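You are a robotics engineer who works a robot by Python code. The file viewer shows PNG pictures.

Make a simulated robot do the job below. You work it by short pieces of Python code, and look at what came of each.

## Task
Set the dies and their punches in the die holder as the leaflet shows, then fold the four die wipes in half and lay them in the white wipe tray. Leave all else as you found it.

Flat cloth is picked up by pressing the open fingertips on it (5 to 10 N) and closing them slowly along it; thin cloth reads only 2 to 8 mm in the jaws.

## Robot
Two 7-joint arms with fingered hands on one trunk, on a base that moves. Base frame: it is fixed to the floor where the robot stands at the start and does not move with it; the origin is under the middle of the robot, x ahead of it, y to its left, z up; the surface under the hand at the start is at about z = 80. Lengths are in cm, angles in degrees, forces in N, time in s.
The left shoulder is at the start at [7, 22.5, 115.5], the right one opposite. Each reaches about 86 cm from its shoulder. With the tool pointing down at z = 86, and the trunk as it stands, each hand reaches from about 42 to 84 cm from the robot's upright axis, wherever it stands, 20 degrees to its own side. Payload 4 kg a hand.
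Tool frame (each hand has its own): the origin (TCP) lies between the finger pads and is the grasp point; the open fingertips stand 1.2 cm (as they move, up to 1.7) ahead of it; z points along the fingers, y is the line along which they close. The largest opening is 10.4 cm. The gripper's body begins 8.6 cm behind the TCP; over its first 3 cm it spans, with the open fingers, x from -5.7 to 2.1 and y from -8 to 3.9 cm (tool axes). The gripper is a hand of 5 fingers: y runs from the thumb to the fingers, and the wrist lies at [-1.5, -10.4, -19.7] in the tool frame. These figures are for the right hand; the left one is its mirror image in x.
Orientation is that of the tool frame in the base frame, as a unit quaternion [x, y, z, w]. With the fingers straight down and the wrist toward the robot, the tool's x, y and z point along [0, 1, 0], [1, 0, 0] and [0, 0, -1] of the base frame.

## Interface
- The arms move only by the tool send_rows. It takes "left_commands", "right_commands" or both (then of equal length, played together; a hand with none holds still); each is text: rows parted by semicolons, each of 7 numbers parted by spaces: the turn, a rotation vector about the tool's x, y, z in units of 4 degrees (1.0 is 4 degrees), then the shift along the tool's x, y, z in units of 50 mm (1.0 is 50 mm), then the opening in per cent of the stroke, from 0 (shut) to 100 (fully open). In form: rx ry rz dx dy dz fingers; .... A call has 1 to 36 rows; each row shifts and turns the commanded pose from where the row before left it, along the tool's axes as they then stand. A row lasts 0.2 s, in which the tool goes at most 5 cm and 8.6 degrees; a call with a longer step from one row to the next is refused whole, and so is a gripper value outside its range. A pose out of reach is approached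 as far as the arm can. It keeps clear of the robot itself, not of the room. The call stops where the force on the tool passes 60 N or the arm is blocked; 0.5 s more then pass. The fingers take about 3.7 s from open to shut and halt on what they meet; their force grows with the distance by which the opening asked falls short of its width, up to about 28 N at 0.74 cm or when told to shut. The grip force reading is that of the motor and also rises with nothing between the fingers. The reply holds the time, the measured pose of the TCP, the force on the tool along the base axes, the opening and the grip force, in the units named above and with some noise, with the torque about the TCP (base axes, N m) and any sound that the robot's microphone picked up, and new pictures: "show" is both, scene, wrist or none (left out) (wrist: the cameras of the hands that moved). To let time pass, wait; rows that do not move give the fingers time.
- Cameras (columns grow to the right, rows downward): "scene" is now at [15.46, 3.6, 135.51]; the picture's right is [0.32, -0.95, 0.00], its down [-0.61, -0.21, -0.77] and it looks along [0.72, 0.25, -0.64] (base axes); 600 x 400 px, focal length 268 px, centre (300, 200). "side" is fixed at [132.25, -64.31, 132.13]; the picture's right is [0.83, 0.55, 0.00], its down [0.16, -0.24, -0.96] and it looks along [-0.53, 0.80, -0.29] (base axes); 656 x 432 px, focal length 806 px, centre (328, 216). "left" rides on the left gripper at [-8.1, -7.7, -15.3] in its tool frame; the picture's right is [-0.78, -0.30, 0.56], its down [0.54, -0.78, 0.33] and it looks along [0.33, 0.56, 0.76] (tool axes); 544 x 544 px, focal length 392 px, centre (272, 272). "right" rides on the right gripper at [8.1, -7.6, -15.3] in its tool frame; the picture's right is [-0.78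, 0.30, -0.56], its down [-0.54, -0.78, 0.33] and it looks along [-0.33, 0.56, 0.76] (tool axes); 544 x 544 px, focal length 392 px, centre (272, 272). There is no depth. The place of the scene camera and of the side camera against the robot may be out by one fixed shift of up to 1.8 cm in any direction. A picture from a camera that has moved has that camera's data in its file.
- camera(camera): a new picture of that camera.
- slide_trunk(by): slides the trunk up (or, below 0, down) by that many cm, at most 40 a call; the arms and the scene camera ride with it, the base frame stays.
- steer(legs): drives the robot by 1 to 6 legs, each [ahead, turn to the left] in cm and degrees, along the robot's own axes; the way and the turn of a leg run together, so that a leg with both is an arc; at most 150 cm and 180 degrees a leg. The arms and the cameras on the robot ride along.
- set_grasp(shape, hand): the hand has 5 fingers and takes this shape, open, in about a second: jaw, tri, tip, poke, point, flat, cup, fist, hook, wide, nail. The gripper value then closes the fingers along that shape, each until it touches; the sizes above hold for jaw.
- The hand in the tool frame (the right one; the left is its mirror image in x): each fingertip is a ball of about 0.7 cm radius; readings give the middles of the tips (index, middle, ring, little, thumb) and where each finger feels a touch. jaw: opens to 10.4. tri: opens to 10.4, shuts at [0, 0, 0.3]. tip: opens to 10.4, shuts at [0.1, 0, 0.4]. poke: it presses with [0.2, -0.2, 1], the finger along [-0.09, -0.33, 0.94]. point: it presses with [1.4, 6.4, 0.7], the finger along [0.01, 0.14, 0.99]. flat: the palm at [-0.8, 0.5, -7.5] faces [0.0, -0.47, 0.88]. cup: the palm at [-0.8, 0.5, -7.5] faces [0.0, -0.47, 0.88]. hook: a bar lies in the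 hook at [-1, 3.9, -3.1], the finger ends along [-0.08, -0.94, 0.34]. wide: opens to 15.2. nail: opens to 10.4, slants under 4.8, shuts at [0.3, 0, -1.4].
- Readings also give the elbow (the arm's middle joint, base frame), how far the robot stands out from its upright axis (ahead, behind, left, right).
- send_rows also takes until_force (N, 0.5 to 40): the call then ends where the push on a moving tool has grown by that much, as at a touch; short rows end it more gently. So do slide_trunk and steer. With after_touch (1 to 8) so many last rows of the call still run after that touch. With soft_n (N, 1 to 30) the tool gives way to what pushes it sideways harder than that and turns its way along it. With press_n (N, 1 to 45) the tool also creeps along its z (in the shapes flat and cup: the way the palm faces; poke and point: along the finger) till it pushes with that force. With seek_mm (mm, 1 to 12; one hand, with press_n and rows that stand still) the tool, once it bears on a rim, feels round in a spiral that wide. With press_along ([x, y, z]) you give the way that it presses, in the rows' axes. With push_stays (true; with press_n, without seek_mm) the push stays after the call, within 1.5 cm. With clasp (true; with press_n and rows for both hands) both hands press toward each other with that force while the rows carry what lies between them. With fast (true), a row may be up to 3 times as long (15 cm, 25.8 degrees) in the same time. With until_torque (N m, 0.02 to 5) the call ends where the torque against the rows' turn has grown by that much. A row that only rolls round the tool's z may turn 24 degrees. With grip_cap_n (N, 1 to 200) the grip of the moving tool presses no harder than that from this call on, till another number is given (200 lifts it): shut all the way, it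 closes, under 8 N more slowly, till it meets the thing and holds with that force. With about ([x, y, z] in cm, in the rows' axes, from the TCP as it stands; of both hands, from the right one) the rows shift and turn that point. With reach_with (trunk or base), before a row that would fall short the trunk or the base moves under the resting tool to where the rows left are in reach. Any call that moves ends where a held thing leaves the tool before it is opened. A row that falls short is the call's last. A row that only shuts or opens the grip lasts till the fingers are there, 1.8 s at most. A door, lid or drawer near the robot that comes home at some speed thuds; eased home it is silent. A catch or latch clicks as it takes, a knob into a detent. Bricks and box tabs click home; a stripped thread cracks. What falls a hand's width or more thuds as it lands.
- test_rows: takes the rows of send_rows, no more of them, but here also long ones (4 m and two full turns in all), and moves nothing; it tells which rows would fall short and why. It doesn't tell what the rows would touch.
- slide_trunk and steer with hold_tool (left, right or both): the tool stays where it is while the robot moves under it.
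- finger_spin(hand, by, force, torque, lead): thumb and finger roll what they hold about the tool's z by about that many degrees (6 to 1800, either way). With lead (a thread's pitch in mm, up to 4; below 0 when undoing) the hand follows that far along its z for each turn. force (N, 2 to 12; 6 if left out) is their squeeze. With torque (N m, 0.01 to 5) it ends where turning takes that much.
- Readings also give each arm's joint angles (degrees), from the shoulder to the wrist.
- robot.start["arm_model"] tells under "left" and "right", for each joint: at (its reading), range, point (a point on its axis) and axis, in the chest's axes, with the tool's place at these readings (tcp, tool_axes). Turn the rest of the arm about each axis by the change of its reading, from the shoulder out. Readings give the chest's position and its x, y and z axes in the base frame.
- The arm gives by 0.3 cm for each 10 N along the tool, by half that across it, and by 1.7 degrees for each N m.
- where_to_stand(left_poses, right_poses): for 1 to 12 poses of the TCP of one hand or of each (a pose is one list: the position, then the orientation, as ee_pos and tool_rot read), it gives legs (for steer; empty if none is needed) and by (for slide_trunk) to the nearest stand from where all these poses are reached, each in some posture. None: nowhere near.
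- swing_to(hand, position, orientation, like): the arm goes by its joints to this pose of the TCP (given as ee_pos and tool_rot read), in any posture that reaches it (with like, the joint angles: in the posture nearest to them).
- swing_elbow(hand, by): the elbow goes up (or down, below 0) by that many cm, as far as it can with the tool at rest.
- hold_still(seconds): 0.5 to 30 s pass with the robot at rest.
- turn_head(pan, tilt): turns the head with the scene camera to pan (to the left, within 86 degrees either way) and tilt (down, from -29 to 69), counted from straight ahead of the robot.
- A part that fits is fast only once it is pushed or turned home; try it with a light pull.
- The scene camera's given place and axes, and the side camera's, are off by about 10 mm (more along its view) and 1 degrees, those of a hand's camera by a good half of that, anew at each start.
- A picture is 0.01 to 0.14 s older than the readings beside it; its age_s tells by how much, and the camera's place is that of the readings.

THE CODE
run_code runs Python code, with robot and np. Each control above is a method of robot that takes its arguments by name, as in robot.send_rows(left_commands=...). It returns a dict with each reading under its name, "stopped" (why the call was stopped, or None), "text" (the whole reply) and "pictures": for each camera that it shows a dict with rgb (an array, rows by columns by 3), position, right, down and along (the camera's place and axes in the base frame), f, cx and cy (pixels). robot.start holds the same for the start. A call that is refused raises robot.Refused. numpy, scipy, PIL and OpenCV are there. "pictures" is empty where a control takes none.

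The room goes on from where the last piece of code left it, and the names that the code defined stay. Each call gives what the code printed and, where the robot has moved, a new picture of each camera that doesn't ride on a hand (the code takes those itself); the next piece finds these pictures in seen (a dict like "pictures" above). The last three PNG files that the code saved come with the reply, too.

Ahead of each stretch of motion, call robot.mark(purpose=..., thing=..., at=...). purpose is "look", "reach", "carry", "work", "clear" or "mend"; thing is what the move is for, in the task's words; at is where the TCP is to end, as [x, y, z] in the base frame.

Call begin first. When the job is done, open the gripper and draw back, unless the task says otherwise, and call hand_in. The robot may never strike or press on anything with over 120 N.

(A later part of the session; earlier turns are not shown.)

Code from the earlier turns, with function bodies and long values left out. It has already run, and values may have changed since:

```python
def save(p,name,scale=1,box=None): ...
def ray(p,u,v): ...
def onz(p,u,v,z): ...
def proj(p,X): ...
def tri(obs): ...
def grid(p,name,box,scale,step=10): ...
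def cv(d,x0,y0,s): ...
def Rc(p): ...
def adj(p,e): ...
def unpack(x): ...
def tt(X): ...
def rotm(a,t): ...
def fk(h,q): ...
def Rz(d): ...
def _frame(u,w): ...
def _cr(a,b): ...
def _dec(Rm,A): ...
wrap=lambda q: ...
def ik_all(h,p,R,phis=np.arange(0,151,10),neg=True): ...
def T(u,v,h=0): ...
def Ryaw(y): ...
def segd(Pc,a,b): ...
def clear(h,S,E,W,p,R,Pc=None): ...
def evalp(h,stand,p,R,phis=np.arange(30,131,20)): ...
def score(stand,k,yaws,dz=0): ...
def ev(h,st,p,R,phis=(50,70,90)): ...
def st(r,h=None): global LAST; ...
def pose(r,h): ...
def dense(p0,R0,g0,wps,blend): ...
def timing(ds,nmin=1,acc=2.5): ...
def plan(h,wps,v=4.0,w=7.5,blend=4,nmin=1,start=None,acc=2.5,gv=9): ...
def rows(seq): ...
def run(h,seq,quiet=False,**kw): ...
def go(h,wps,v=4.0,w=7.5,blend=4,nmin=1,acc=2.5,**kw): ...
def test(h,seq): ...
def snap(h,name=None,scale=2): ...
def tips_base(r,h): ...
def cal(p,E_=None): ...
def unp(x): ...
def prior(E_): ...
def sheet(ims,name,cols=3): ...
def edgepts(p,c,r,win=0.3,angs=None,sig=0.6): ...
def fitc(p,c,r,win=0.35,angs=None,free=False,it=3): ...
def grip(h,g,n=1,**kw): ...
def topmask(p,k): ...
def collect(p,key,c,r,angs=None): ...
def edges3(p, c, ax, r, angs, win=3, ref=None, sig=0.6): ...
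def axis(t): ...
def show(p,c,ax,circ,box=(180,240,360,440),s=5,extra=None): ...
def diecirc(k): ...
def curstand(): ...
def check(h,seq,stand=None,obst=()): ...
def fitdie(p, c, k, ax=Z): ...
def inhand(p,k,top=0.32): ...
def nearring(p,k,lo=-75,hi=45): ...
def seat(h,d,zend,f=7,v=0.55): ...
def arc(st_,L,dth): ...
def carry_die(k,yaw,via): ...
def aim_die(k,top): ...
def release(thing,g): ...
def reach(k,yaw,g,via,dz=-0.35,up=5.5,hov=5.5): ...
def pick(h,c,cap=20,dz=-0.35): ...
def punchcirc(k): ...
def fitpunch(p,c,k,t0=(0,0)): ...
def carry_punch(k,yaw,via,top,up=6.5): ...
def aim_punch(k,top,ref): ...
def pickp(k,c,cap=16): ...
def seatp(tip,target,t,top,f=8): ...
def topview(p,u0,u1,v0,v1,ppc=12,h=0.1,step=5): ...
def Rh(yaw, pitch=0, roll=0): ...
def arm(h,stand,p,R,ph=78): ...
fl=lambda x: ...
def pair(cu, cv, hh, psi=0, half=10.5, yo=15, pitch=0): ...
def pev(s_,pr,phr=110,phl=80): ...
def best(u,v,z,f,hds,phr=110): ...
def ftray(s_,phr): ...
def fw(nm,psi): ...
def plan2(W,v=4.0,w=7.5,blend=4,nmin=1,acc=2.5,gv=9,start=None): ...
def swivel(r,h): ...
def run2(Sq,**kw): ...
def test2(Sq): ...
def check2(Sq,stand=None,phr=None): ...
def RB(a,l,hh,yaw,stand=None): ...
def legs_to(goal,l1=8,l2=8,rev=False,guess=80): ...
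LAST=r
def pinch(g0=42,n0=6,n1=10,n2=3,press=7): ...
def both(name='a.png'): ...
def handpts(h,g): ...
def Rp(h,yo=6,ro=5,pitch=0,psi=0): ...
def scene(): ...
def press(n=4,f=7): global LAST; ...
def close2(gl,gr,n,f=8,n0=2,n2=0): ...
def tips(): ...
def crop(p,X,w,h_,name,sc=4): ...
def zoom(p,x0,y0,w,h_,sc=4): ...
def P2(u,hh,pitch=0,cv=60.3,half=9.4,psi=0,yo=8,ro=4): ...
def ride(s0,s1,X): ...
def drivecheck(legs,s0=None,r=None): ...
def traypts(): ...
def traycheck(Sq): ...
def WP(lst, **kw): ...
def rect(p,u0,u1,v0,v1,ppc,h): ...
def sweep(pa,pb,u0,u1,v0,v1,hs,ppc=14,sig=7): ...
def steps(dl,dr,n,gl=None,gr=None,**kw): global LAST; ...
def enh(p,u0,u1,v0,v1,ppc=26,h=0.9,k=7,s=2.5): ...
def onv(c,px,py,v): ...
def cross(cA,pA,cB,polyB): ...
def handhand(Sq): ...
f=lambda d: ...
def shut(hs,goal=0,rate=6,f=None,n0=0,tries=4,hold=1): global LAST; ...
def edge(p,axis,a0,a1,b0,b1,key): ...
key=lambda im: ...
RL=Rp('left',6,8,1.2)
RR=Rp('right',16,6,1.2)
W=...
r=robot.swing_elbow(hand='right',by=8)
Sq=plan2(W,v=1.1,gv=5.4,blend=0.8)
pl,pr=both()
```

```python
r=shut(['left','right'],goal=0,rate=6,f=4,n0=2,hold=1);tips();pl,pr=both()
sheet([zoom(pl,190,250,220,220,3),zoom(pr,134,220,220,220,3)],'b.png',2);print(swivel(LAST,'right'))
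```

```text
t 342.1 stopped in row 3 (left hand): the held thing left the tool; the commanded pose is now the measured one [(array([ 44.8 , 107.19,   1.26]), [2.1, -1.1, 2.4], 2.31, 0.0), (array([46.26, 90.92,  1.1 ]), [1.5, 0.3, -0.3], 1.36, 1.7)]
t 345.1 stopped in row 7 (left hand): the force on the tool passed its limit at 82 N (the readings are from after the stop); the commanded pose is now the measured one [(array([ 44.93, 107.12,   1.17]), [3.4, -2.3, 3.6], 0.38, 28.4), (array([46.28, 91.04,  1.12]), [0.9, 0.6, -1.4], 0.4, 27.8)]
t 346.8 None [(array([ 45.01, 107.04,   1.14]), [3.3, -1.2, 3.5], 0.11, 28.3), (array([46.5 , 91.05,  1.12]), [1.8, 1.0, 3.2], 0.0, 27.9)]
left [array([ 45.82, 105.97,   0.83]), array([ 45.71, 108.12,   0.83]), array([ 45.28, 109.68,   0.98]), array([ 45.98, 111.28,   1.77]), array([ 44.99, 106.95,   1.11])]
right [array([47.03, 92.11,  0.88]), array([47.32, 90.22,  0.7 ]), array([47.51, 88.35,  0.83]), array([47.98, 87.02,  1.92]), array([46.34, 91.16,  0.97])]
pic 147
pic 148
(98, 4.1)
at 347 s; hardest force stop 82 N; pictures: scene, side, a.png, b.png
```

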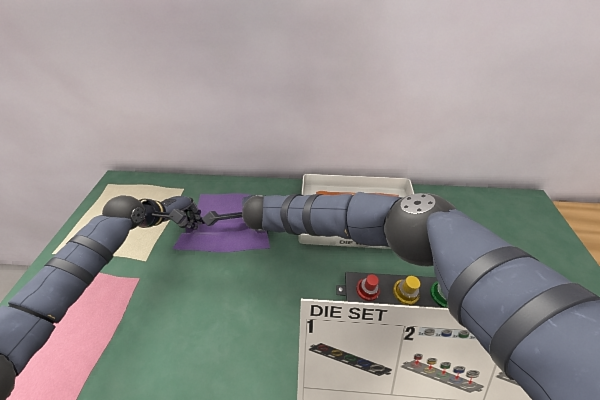

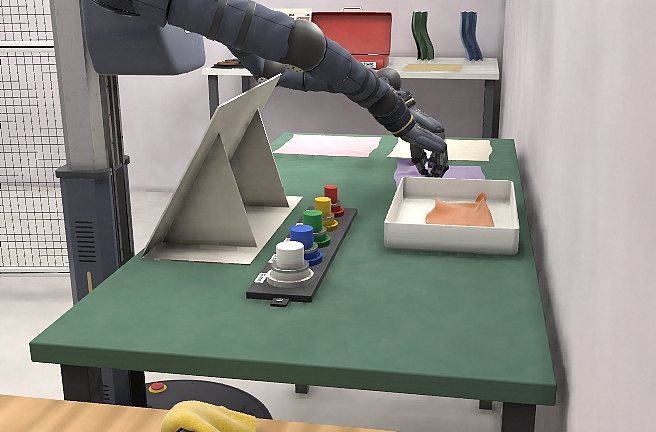

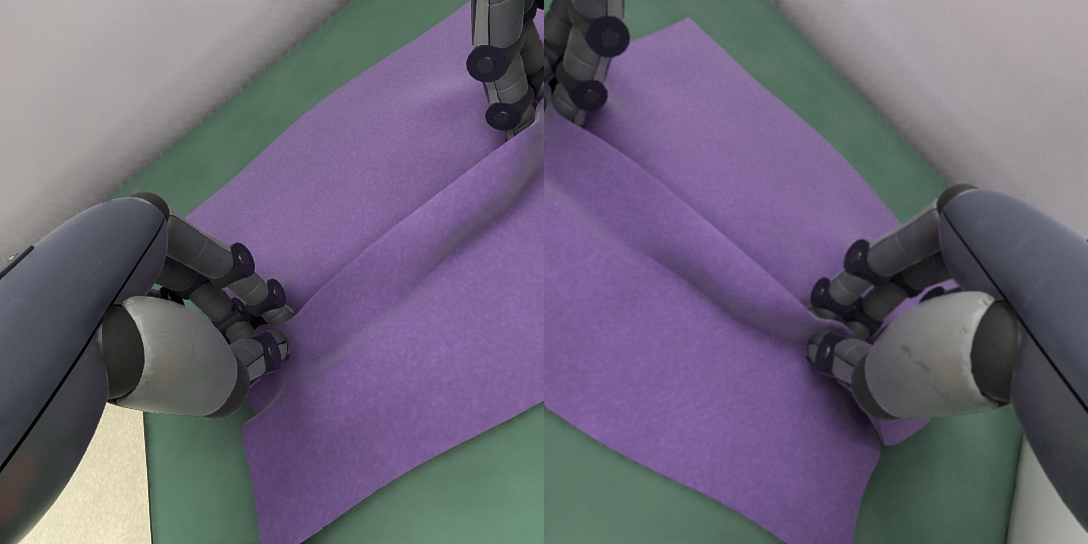

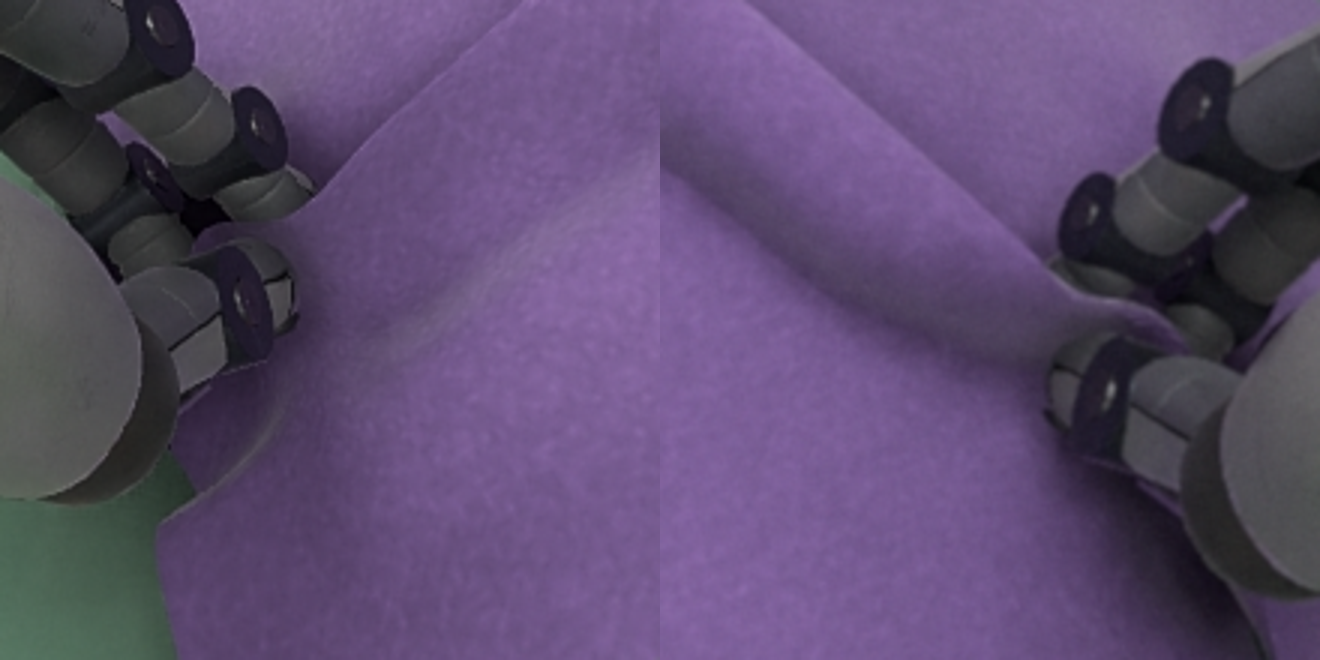

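```python
robot.mark(purpose='carry',thing='purple die wipe',at=[float(x) for x in T(56,55,3.5)])
pL=tt(pose(LAST,'left')[0]);pR=tt(pose(LAST,'right')[0]);print(pL,pR)
RL=Rp('left',6,8,0);RR=Rp('right',14,6,0)
W={'left':[(T(45,107.05,8),RL,0),(T(45,107.05,16),RL,0),(T(44.5,105,23),RL,0)],'right':[(T(46.3,91.05,8),RR,0),(T(45.8,91.05,16),RR,0),(T(44.5,89,23),RR,0)]}
Sq=plan2(W,v=2.0,blend=2,acc=3);handhand(Sq);check2(Sq);test2(Sq)
```

```text
[ 45.01 107.04   1.14] [46.5  91.05  1.12]
hand-hand 0.5
left phi 54 reach max 52.5 margin 39 arm clear 31.0 hand clear (29.5, 4)
right phi 98 reach max 59.6 margin 14 arm clear 4.1 hand clear (16.9, 4)
hand-hand 0.5 rows 15
every row is in reach
at 347 s; pictures: scene, side
```

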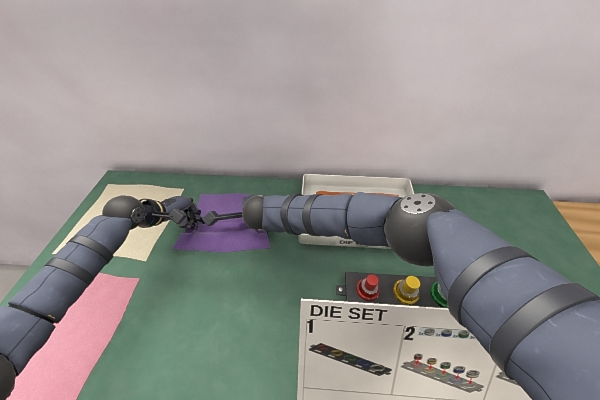

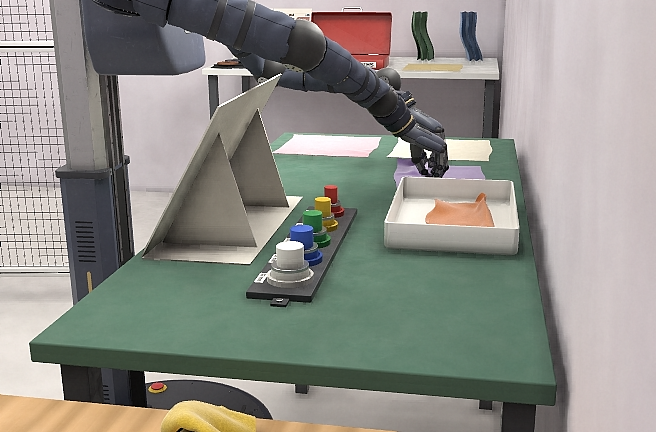

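```python
RL=Rp('left',8,8,0);RR=Rp('right',16,6,0)
W={'left':[(T(45,107.05,8),RL,0),(T(45,107.05,16),RL,0),(T(44.5,103,23),RL,0)],'right':[(T(46.3,91.05,8),RR,0),(T(45.8,91.05,16),RR,0),(T(44.5,86.95,23),RR,0)]}
Sq=plan2(W,v=2.0,blend=2,acc=3);handhand(Sq)
run2(Sq);tips();pl,pr=both();ps=scene();pd=robot.camera(camera='side')['pictures']['side'];pd['cam']='side'
sheet([crop(ps,T(44.5,94,14),130,130,None,5),crop(pd,T(44.5,94,14),130,130,None,5)],'b.png',2)
print(proj(cal(ps),T(44.5,94,14)),proj(cal(pd),T(44.5,94,14)))
```

```text
hand-hand 1.0
t 352.6 stop None base [5.36, 57.24, 26.6] chest [5.24, 57.01, 130.25]
  left [47.33, 107.97, 107.93] T [ 44.61 103.1   22.84] [0.609, 0.79, -0.034, 0.06] F [2.4, -3.8, -1.2] w 0.08 g 28.4 
    q [43.8, 43.8, -26.9, 97.8, 54.7, -78.6, 18.2] elbT [  8.09 118.5   28.71]
  right [53.43, 93.09, 107.89] T [44.54 87.02 22.8 ] [0.433, 0.9, 0.032, -0.041] F [0.8, 2.6, -2.7] w 0.0 g 28.1 
    q [80.8, 6.9, -83.5, 83.2, 47.4, -73.0, 69.3] elbT [27.44 50.6  40.11]
    left rows 15 err [ 0.06  0.13 -0.16] [0.09 0.02 0.21] swivel,clear (49, 31.3)
    right rows 15 err [ 0.01  0.08 -0.2 ] [-0.19  0.34  0.1 ] swivel,clear (80, 9.8)
left [array([ 45.48, 101.88,  22.5 ]), array([ 45.46, 104.14,  22.31]), array([ 44.84, 105.69,  22.63]), array([ 45.69, 107.32,  23.44]), array([ 44.64, 103.  ,  22.96])]
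right [array([45.04, 88.04, 22.52]), array([45.33, 86.19, 22.35]), array([45.52, 84.31, 22.47]), array([46.03, 82.98, 23.55]), array([44.33, 86.94, 22.68])]
pic 149
pic 150
[229.8 199.6] [422.43 120.76]
at 353 s; pictures: scene, side, a.png, b.png
```

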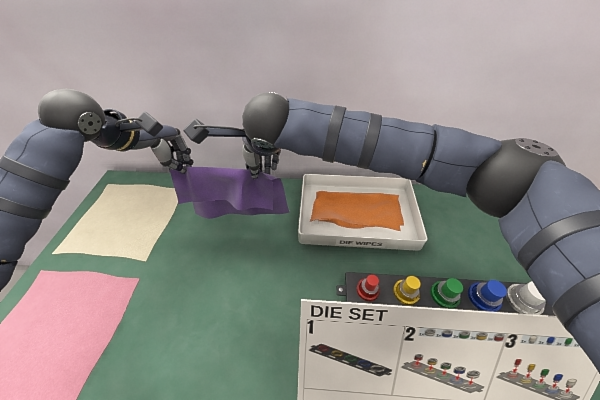

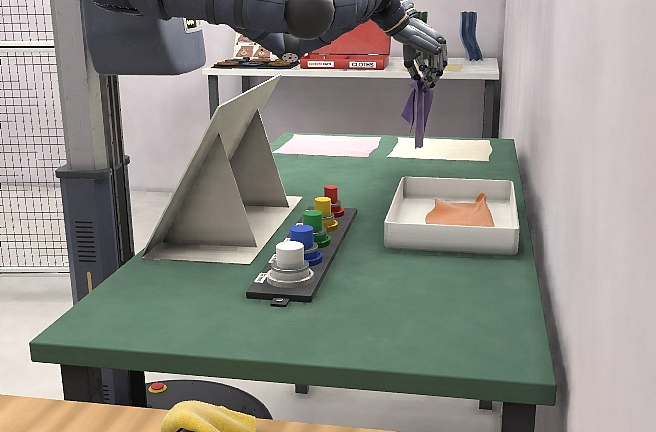

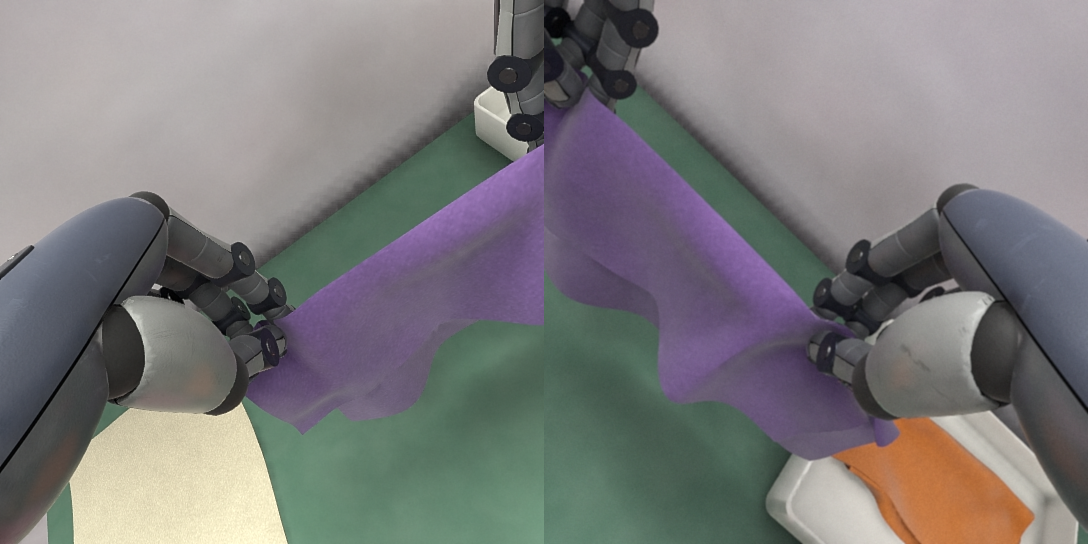

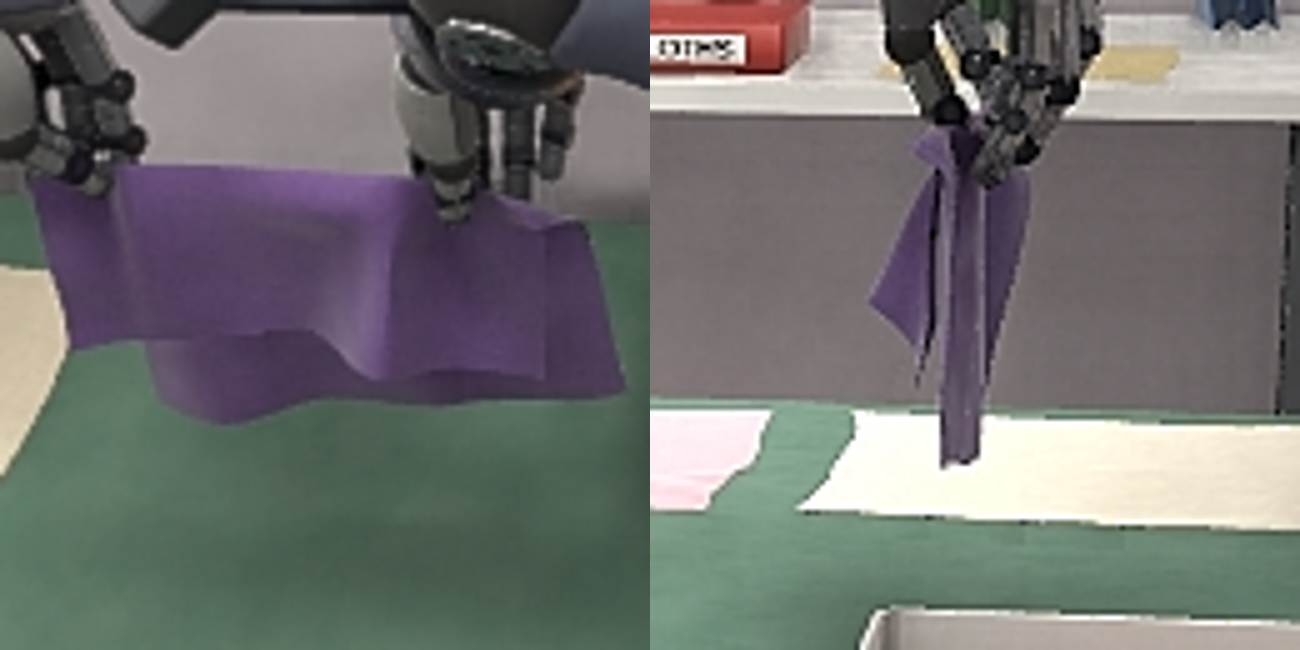

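```python
cs,cd,cl,cr=cal(ps),cal(pd),cal(pl),cal(pr)
for nm,obs in [('near left',[(cs,178,204),(cl,301,434)]),('near right',[(cs,273,210),(cd,410.4,132.4)]),('far right',[(cs,289.4,213),(cd,415.2,148.4)]),('flute',[(cs,239,210),(cd,400.6,115.6),(cr,128,401)]),('top right end',[(cs,280.6,178.4),(cd,409.6,84)]),('far left low',[(cs,209,219),(cl,385,419)]),('far left corner',[(cs,196,214),(cl,350,419)])]:
    X,e=tri(obs);print(nm,tt(X),e)
sheet([zoom(pl,230,280,260,170,4),zoom(pr,100,300,260,170,4)],'a.png',1)
```

```text
near left [ 43.12 106.67  12.97] [array([ 0.3, -0.1]), array([-0.6,  1. ])]
near right [42.65 83.23 13.3 ] [array([-0. , -0.3]), array([-0.3,  0.2])]
far right [44.08 79.52 10.65] [array([-0. , -0.2]), array([-0.2,  0.1])]
flute [39.81 90.28 15.79] [array([0.4, 0.7]), array([-0.3, -0.4]), array([ 1.2, -3.6])]
top right end [42.48 80.76 24.01] [array([-0. , -0.2]), array([-0.2,  0.2])]
far left low [ 42.93 101.32   7.07] [array([-3.1,  1.3]), array([  4. , -10.4])]
far left corner [ 43.53 103.9    8.61] [array([-0.8,  0.3]), array([ 1. , -2.5])]
at 353 s; pictures: a.png
```

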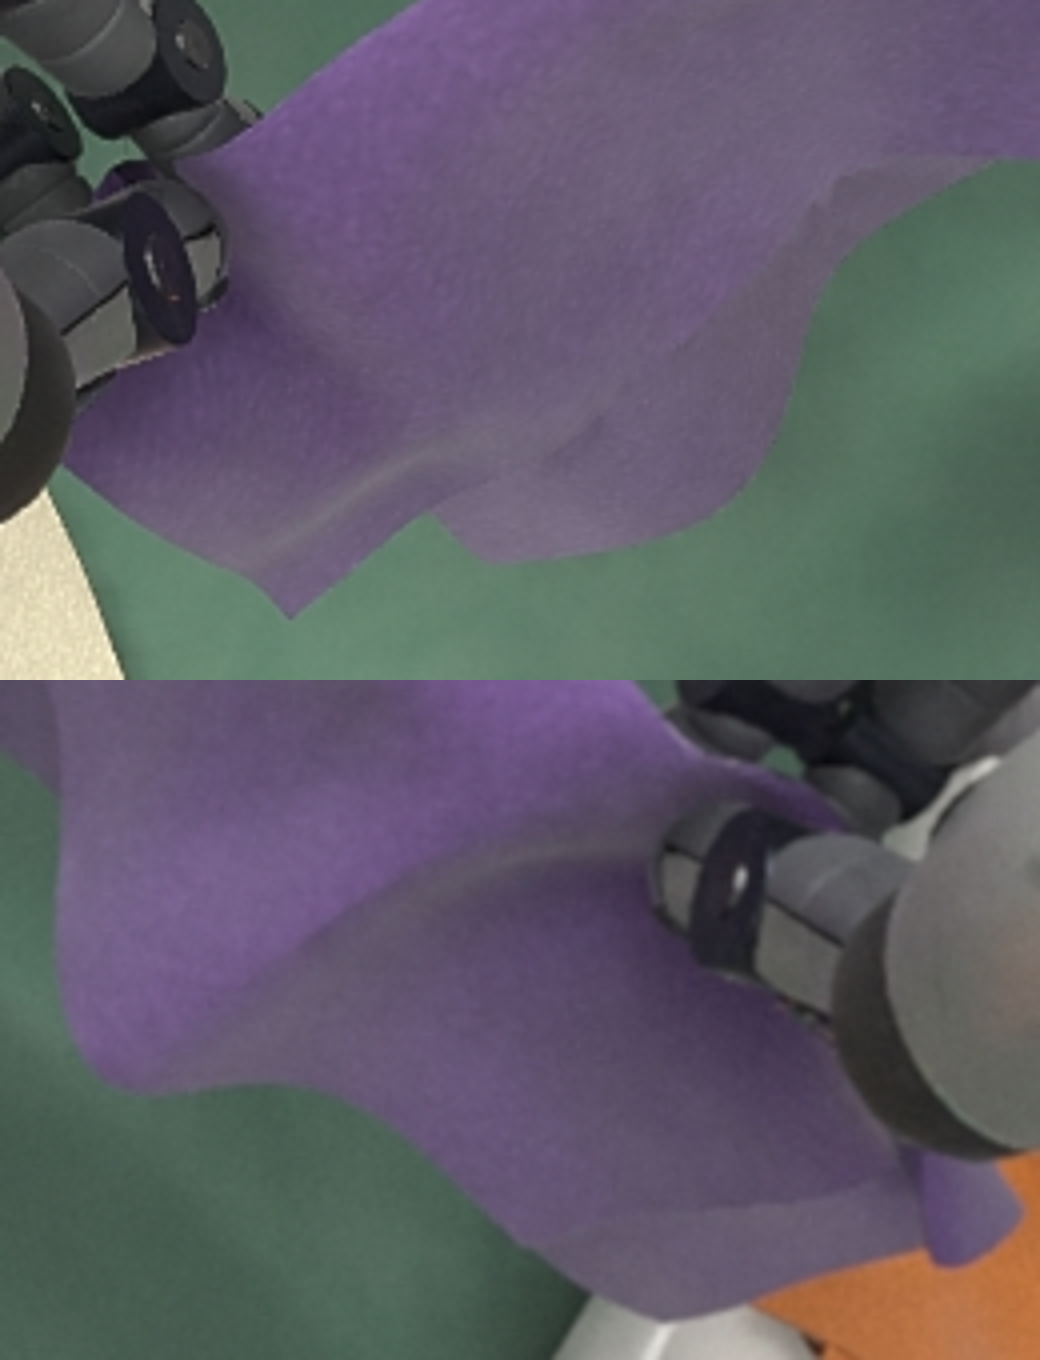

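```python
RL=Rp('left',8,8,0);RR=Rp('right',14,6,0)
W={'left':[(T(44,80,23.3),RL,0),(T(43.6,71.1,22.3),RL,0),(T(43.6,71.1,18),RL,0)],'right':[(T(43.8,64.05,21.8),RR,0),(T(43.4,55.15,20.5),RR,0),(T(43.4,55.15,16.2),RR,0)]}
Sq=plan2(W,v=2.4,blend=3,acc=3);handhand(Sq);check2(Sq);traycheck(Sq);test2(Sq)
print([round(float(np.linalg.norm(a[0]-b[0])),2) for a,b in zip(Sq['left'],Sq['right'])])
```

```text
hand-hand 1.1
left phi 49 reach max 46.4 margin 28 arm clear 13.0 hand clear (14.8, 18)
right phi 80 reach max 50.6 margin 30 arm clear 4.6 hand clear (14.1, 18)
hand-hand 1.1 rows 18
left tray clear (11.4, 18)
right tray clear (9.6, 18)
every row is in reach
[16.08, 16.08, 16.07, 16.06, 16.05, 16.04, 16.04, 16.03, 16.03, 16.02, 16.02, 16.02, 16.03, 16.04, 16.04, 16.05, 16.05, 16.05, 16.05]
at 354 s; pictures: scene, side
```

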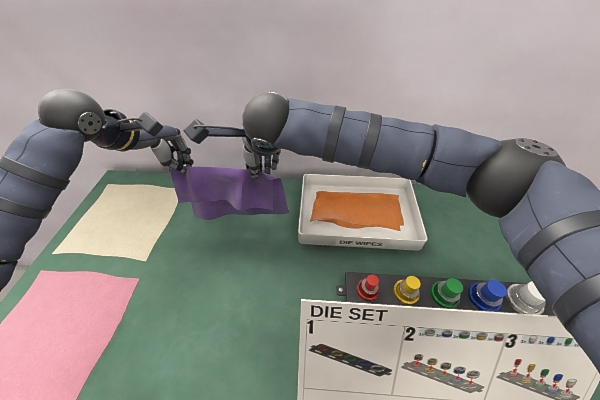

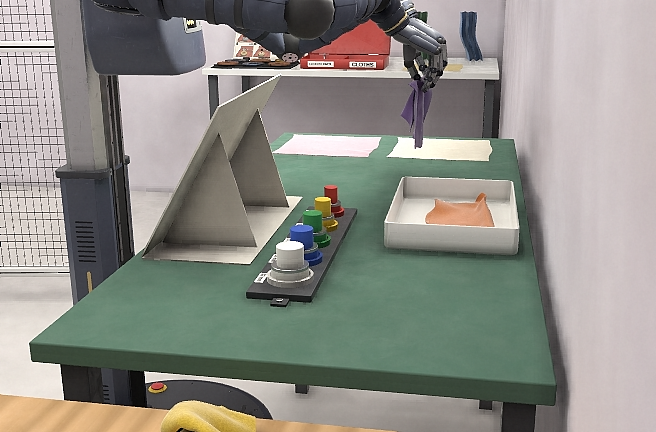

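```python
W={'left':[(T(44.8,80,23.3),RL,0),(T(44.8,71.1,22.3),RL,0),(T(44.8,71.1,18.3),RL,0)],'right':[(T(44.7,64.05,21.8),RR,0),(T(44.6,55.15,20.5),RR,0),(T(44.6,55.15,16.5),RR,0)]}
Sq=plan2(W,v=2.4,blend=3,acc=3);run2(Sq)
if swivel(LAST,'right')[0]<100:
    r=robot.swing_elbow(hand='right',by=11);st(r,'right');print(swivel(r,'right'))
pl,pr=both();ps=scene();pd=robot.camera(camera='side')['pictures']['side'];pd['cam']='side'
sheet([zoom(pd,365,115,140,130,5),zoom(ps,290,130,140,130,5)],'b.png',2)
```

```text
t 357.7 stop None base [5.36, 57.24, 26.6] chest [5.27, 56.94, 130.2]
  left [59.76, 78.4, 103.45] T [44.75 71.03 18.36] [0.609, 0.79, -0.034, 0.06] F [0.6, -4.3, -1.1] w 0.11 g 28.4 
    q [50.9, 7.5, -52.1, 91.9, 24.1, -84.0, 47.3] elbT [17.62 99.72 25.31]
  right [65.69, 63.6, 101.53] T [44.56 55.08 16.44] [0.45, 0.892, 0.036, -0.039] F [1.0, 1.9, -1.4] w 0.0 g 27.9 
    q [71.1, 57.0, -83.0, 107.6, 51.9, -53.3, 52.4] elbT [15.31 25.   39.01]
    left rows 18 err [-0.01 -0.09  0.06] [0.09 0.02 0.21] swivel,clear (42, 12.4)
    right rows 18 err [-0.01 -0.08 -0.06] [ 0.15 -0.16 -0.09] swivel,clear (88, 7.4)
t 359.4 stop None base [5.36, 57.24, 26.6] chest [5.24, 56.93, 130.34]
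  right [65.65, 63.6, 101.53] T [44.52 55.1  16.44] [0.449, 0.892, 0.037, -0.04] F [0.3, 2.8, -2.4] w 0.0 g 28.0 
    q [104.9, 51.4, -127.4, 107.6, 52.8, -35.7, 71.5] elbT [17.86 26.97 49.71]
(114, 13.9)
pic 151
pic 152
at 360 s; pictures: scene, side, a.png, b.png
```

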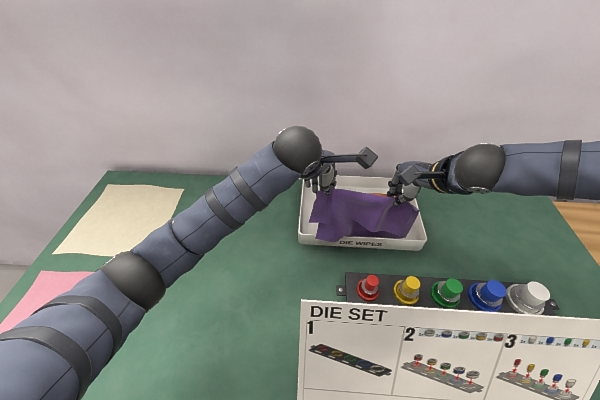

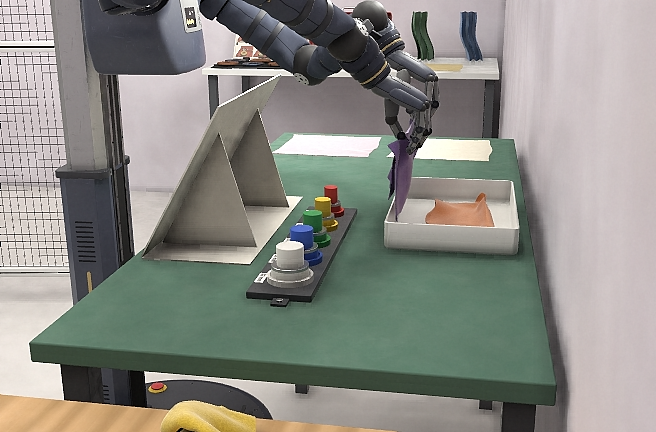

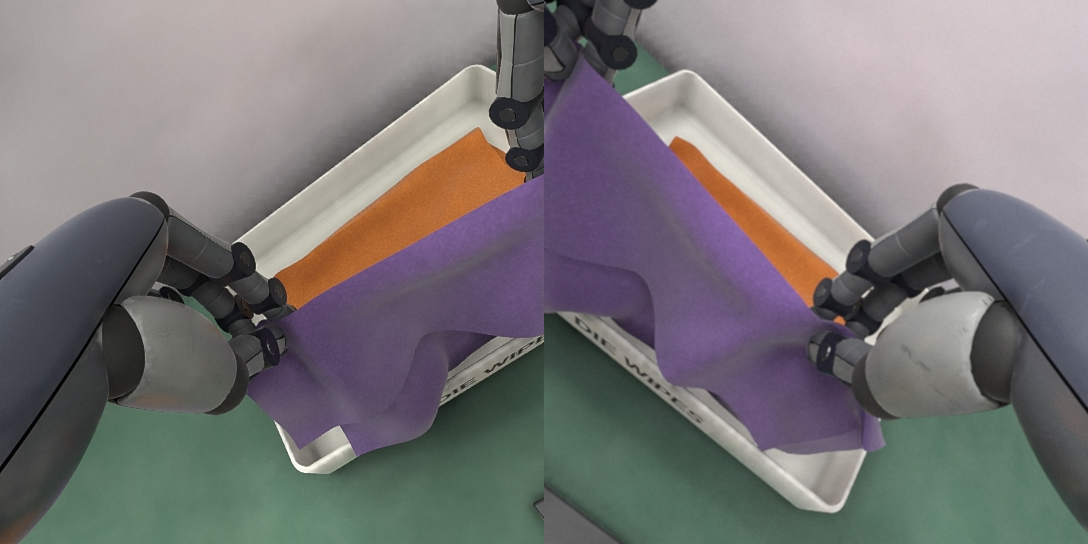

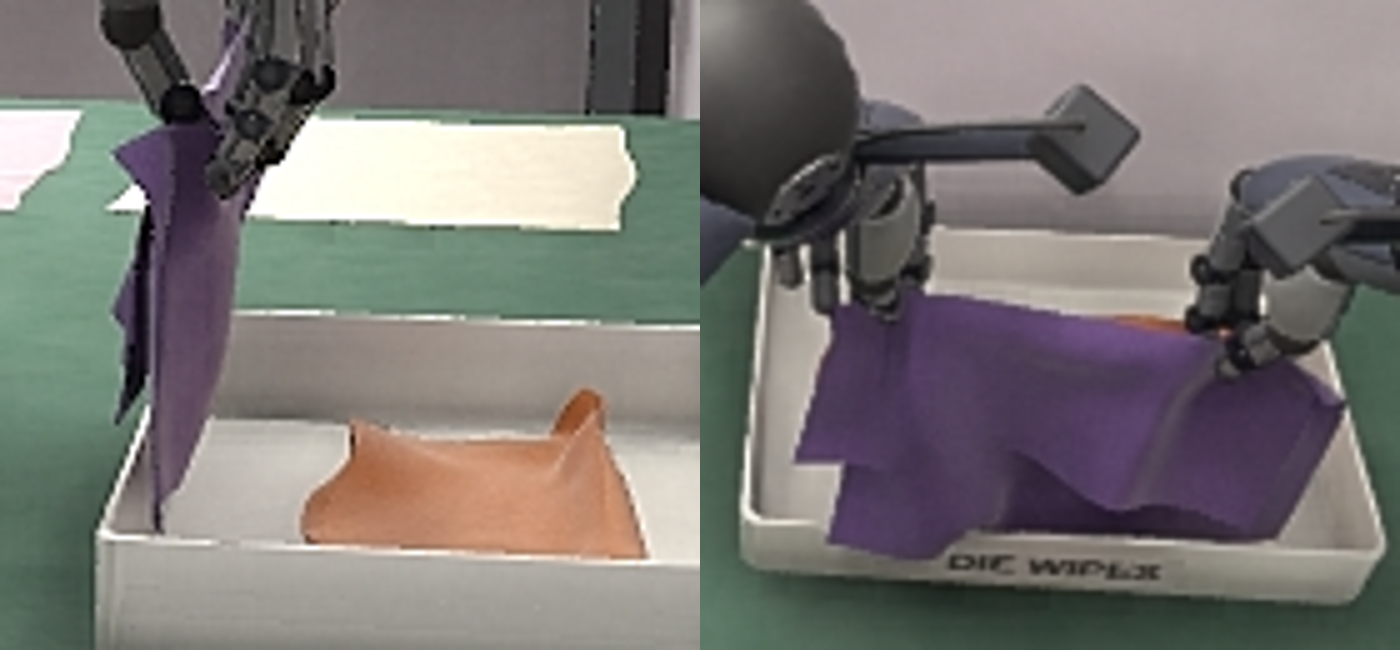

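```python
W={'left':[(T(48.6,71.1,18.6),RL,0),(T(47.2,71.1,15.3),RL,0),(T(48.2,71.1,12.0),RL,0)],'right':[(T(48.0,55.15,16.8),RR,0),(T(47.0,55.15,13.5),RR,0),(T(48.0,55.15,10.4),RR,0)]}
Sq=plan2(W,v=1.2,blend=1,acc=3);handhand(Sq);check2(Sq);run2(Sq)
pl,pr=both();ps=scene();pd=robot.camera(camera='side')['pictures']['side'];pd['cam']='side'
sheet([zoom(pd,365,130,140,130,5),zoom(ps,290,130,140,130,5)],'b.png',2)
sheet([topview(pl,40,66,43,79,16,h=0.6),topview(pr,40,66,43,79,16,h=0.6),topview(ps,40,66,43,79,16,h=0.6)],'c.png',2)
```

```text
hand-hand 1.1
left phi 42 reach max 52.0 margin 28 arm clear 12.2 hand clear (16.0, 0)
right phi 114 reach max 46.2 margin 19 arm clear 11.8 hand clear (15.1, 0)
hand-hand 1.1 rows 12
t 362.6 stop None base [5.36, 57.24, 26.6] chest [5.27, 56.97, 130.24]
  left [62.91, 79.76, 97.06] T [48.19 71.07 11.97] [0.613, 0.787, -0.035, 0.06] F [0.3, -4.2, 0.3] w 0.11 g 28.4 
    q [48.7, 5.6, -53.2, 79.1, 22.4, -71.6, 43.2] elbT [16.9  98.51 24.31]
  right [68.92, 64.97, 95.45] T [48.07 55.11 10.36] [0.45, 0.892, 0.033, -0.039] F [-0.6, 2.9, -1.3] w 0.0 g 28.1 
    q [93.3, 46.2, -123.1, 94.9, 50.7, -30.8, 69.2] elbT [20.43 29.26 45.51]
    left rows 12 err [-0.   -0.03 -0.03] [ 0.01  0.06 -0.37] swivel,clear (42, 12.2)
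    right rows 12 err [ 0.08 -0.01 -0.04] [-0.16 -0.01 -0.07] swivel,clear (114, 11.9)
pic 153
pic 154
at 363 s; pictures: scene, side, a.png, b.png, c.png
```

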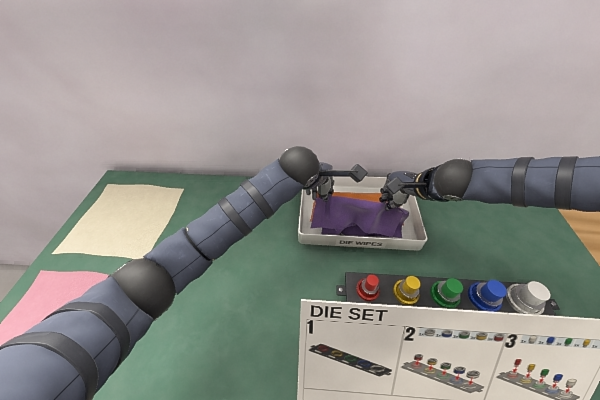

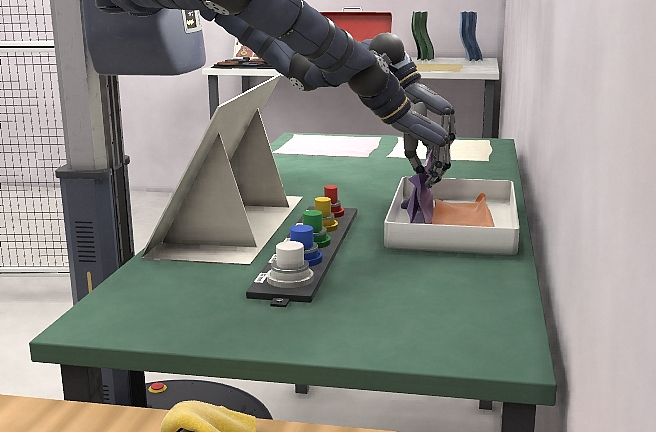

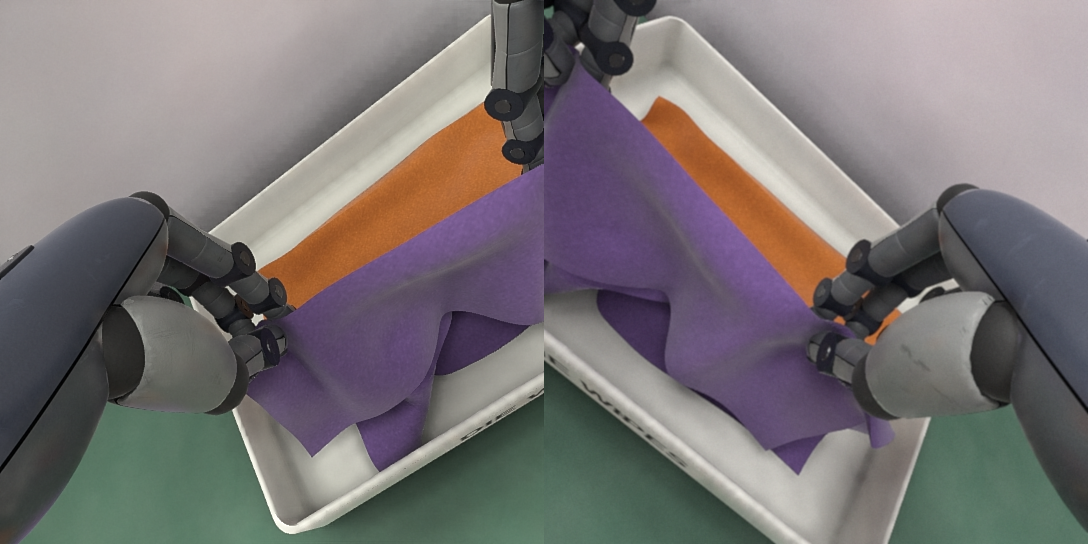

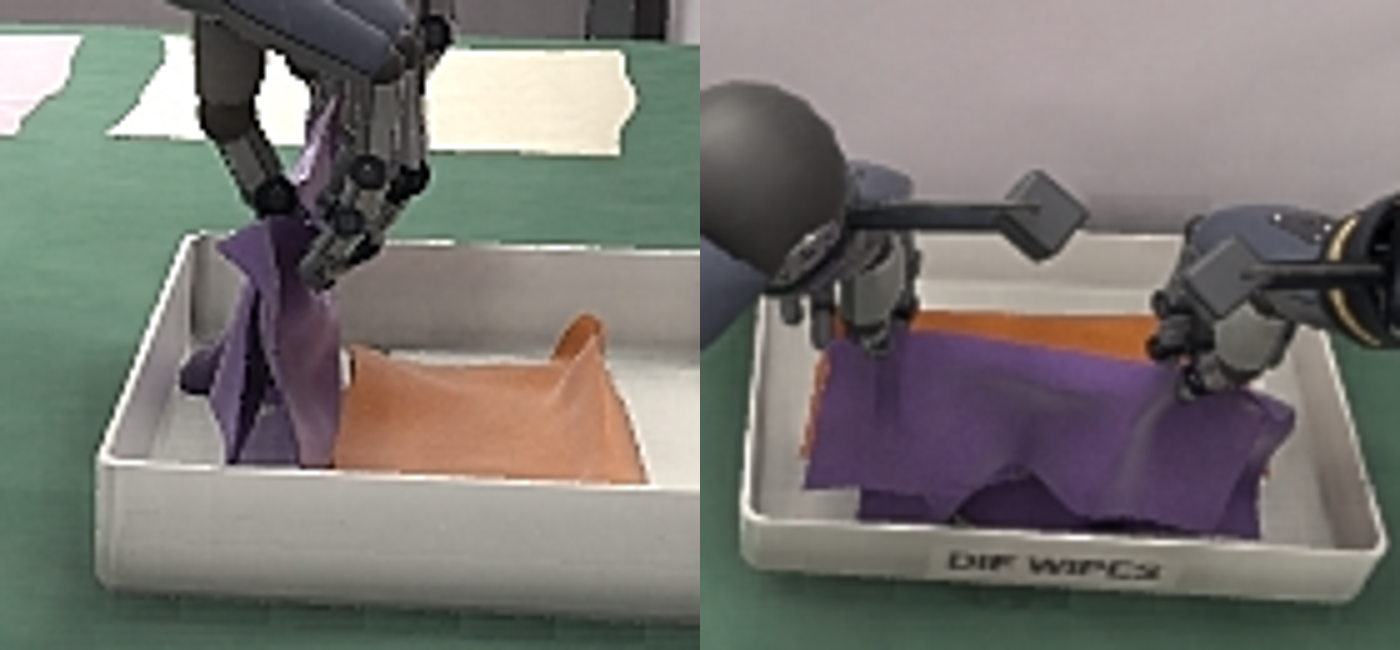

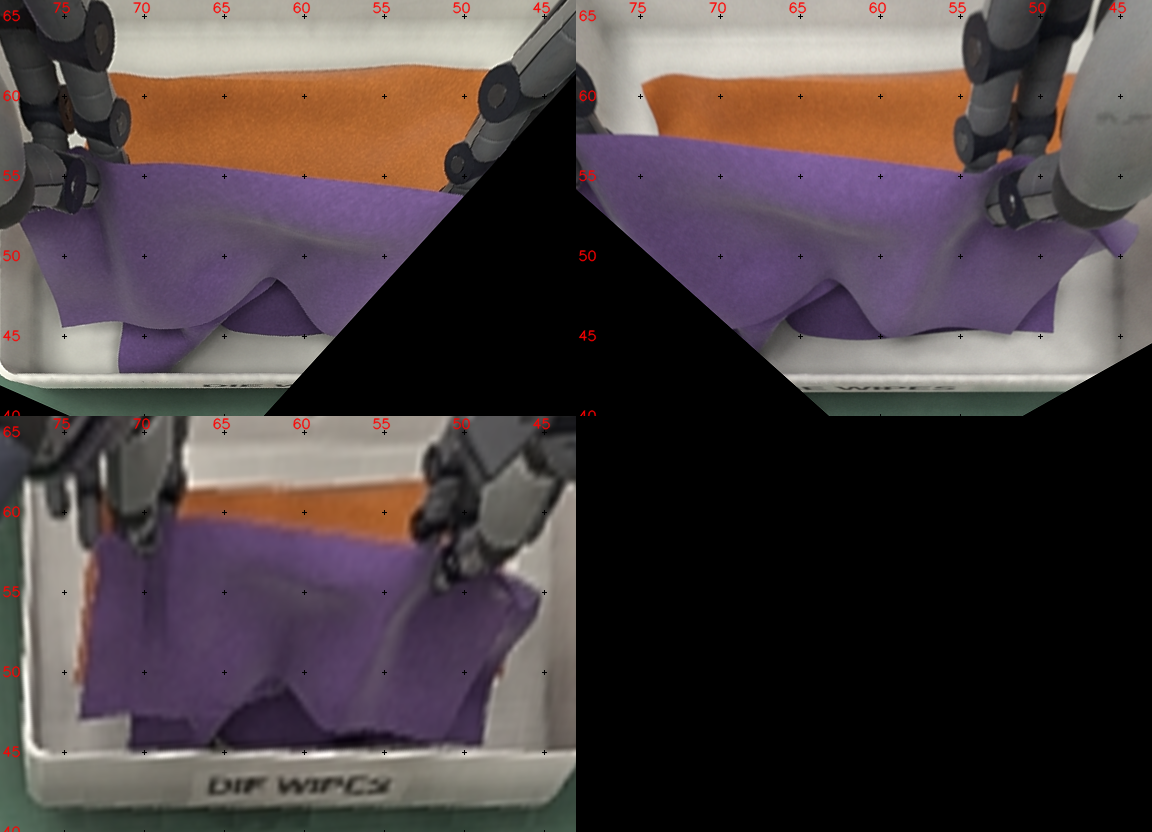

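```python
RL2=Rp('left',8,8,4);RR2=Rp('right',14,6,4)
W={'left':[(T(56,71.1,10.3),RL2,0)],'right':[(T(55,55.1,8.8),RR2,0)]}
Sq=plan2(W,v=1.2,blend=1,acc=3);handhand(Sq);check2(Sq);run2(Sq)
def look3():
    global pl,pr,ps,pd
    pl,pr=both();ps=scene();pd=robot.camera(camera='side')['pictures']['side'];pd['cam']='side'
    sheet([zoom(pd,380,135,140,120,5),crop(ps,T(53,61,5),140,120,None,5)],'b.png',2)
    sheet([topview(pl,40,66,43,79,16,h=HT),topview(pr,40,66,43,79,16,h=HT),topview(ps,40,66,43,79,16,h=HT)],'c.png',2)
HT=0.8;look3()
```

```text
hand-hand 1.1
left phi 42 reach max 58.4 margin 22 arm clear 12.2 hand clear (16.9, 0)
right phi 114 reach max 52.3 margin 24 arm clear 11.5 hand clear (16.9, 0)
hand-hand 1.1 rows 10
t 366.5 stop None base [5.36, 57.24, 26.6] chest [5.26, 56.98, 130.25]
  left [70.04, 82.76, 95.29] T [55.92 71.11 10.2 ] [0.613, 0.786, -0.009, 0.078] F [0.9, -4.4, -0.8] w 0.11 g 27.6 
    q [54.7, -1.2, -51.9, 55.7, 23.2, -56.2, 36.1] elbT [19.26 94.81 27.11]
  right [75.26, 67.65, 93.93] T [54.95 55.16  8.84] [0.448, 0.892, 0.058, -0.02] F [-1.1, 2.3, -1.9] w 0.0 g 28.1 
    q [90.2, 37.8, -124.3, 77.9, 56.3, -22.0, 63.9] elbT [23.16 33.22 44.11]
    left rows 10 err [-0.08 -0.02 -0.1 ] [-0.43  0.3  -0.2 ] swivel,clear (41, 13.2)
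    right rows 10 err [-0.07  0.03  0.04] [-0.1   0.45 -0.05] swivel,clear (118, 12.5)
pic 155
pic 156
at 366 s; pictures: scene, side, a.png, b.png, c.png
```

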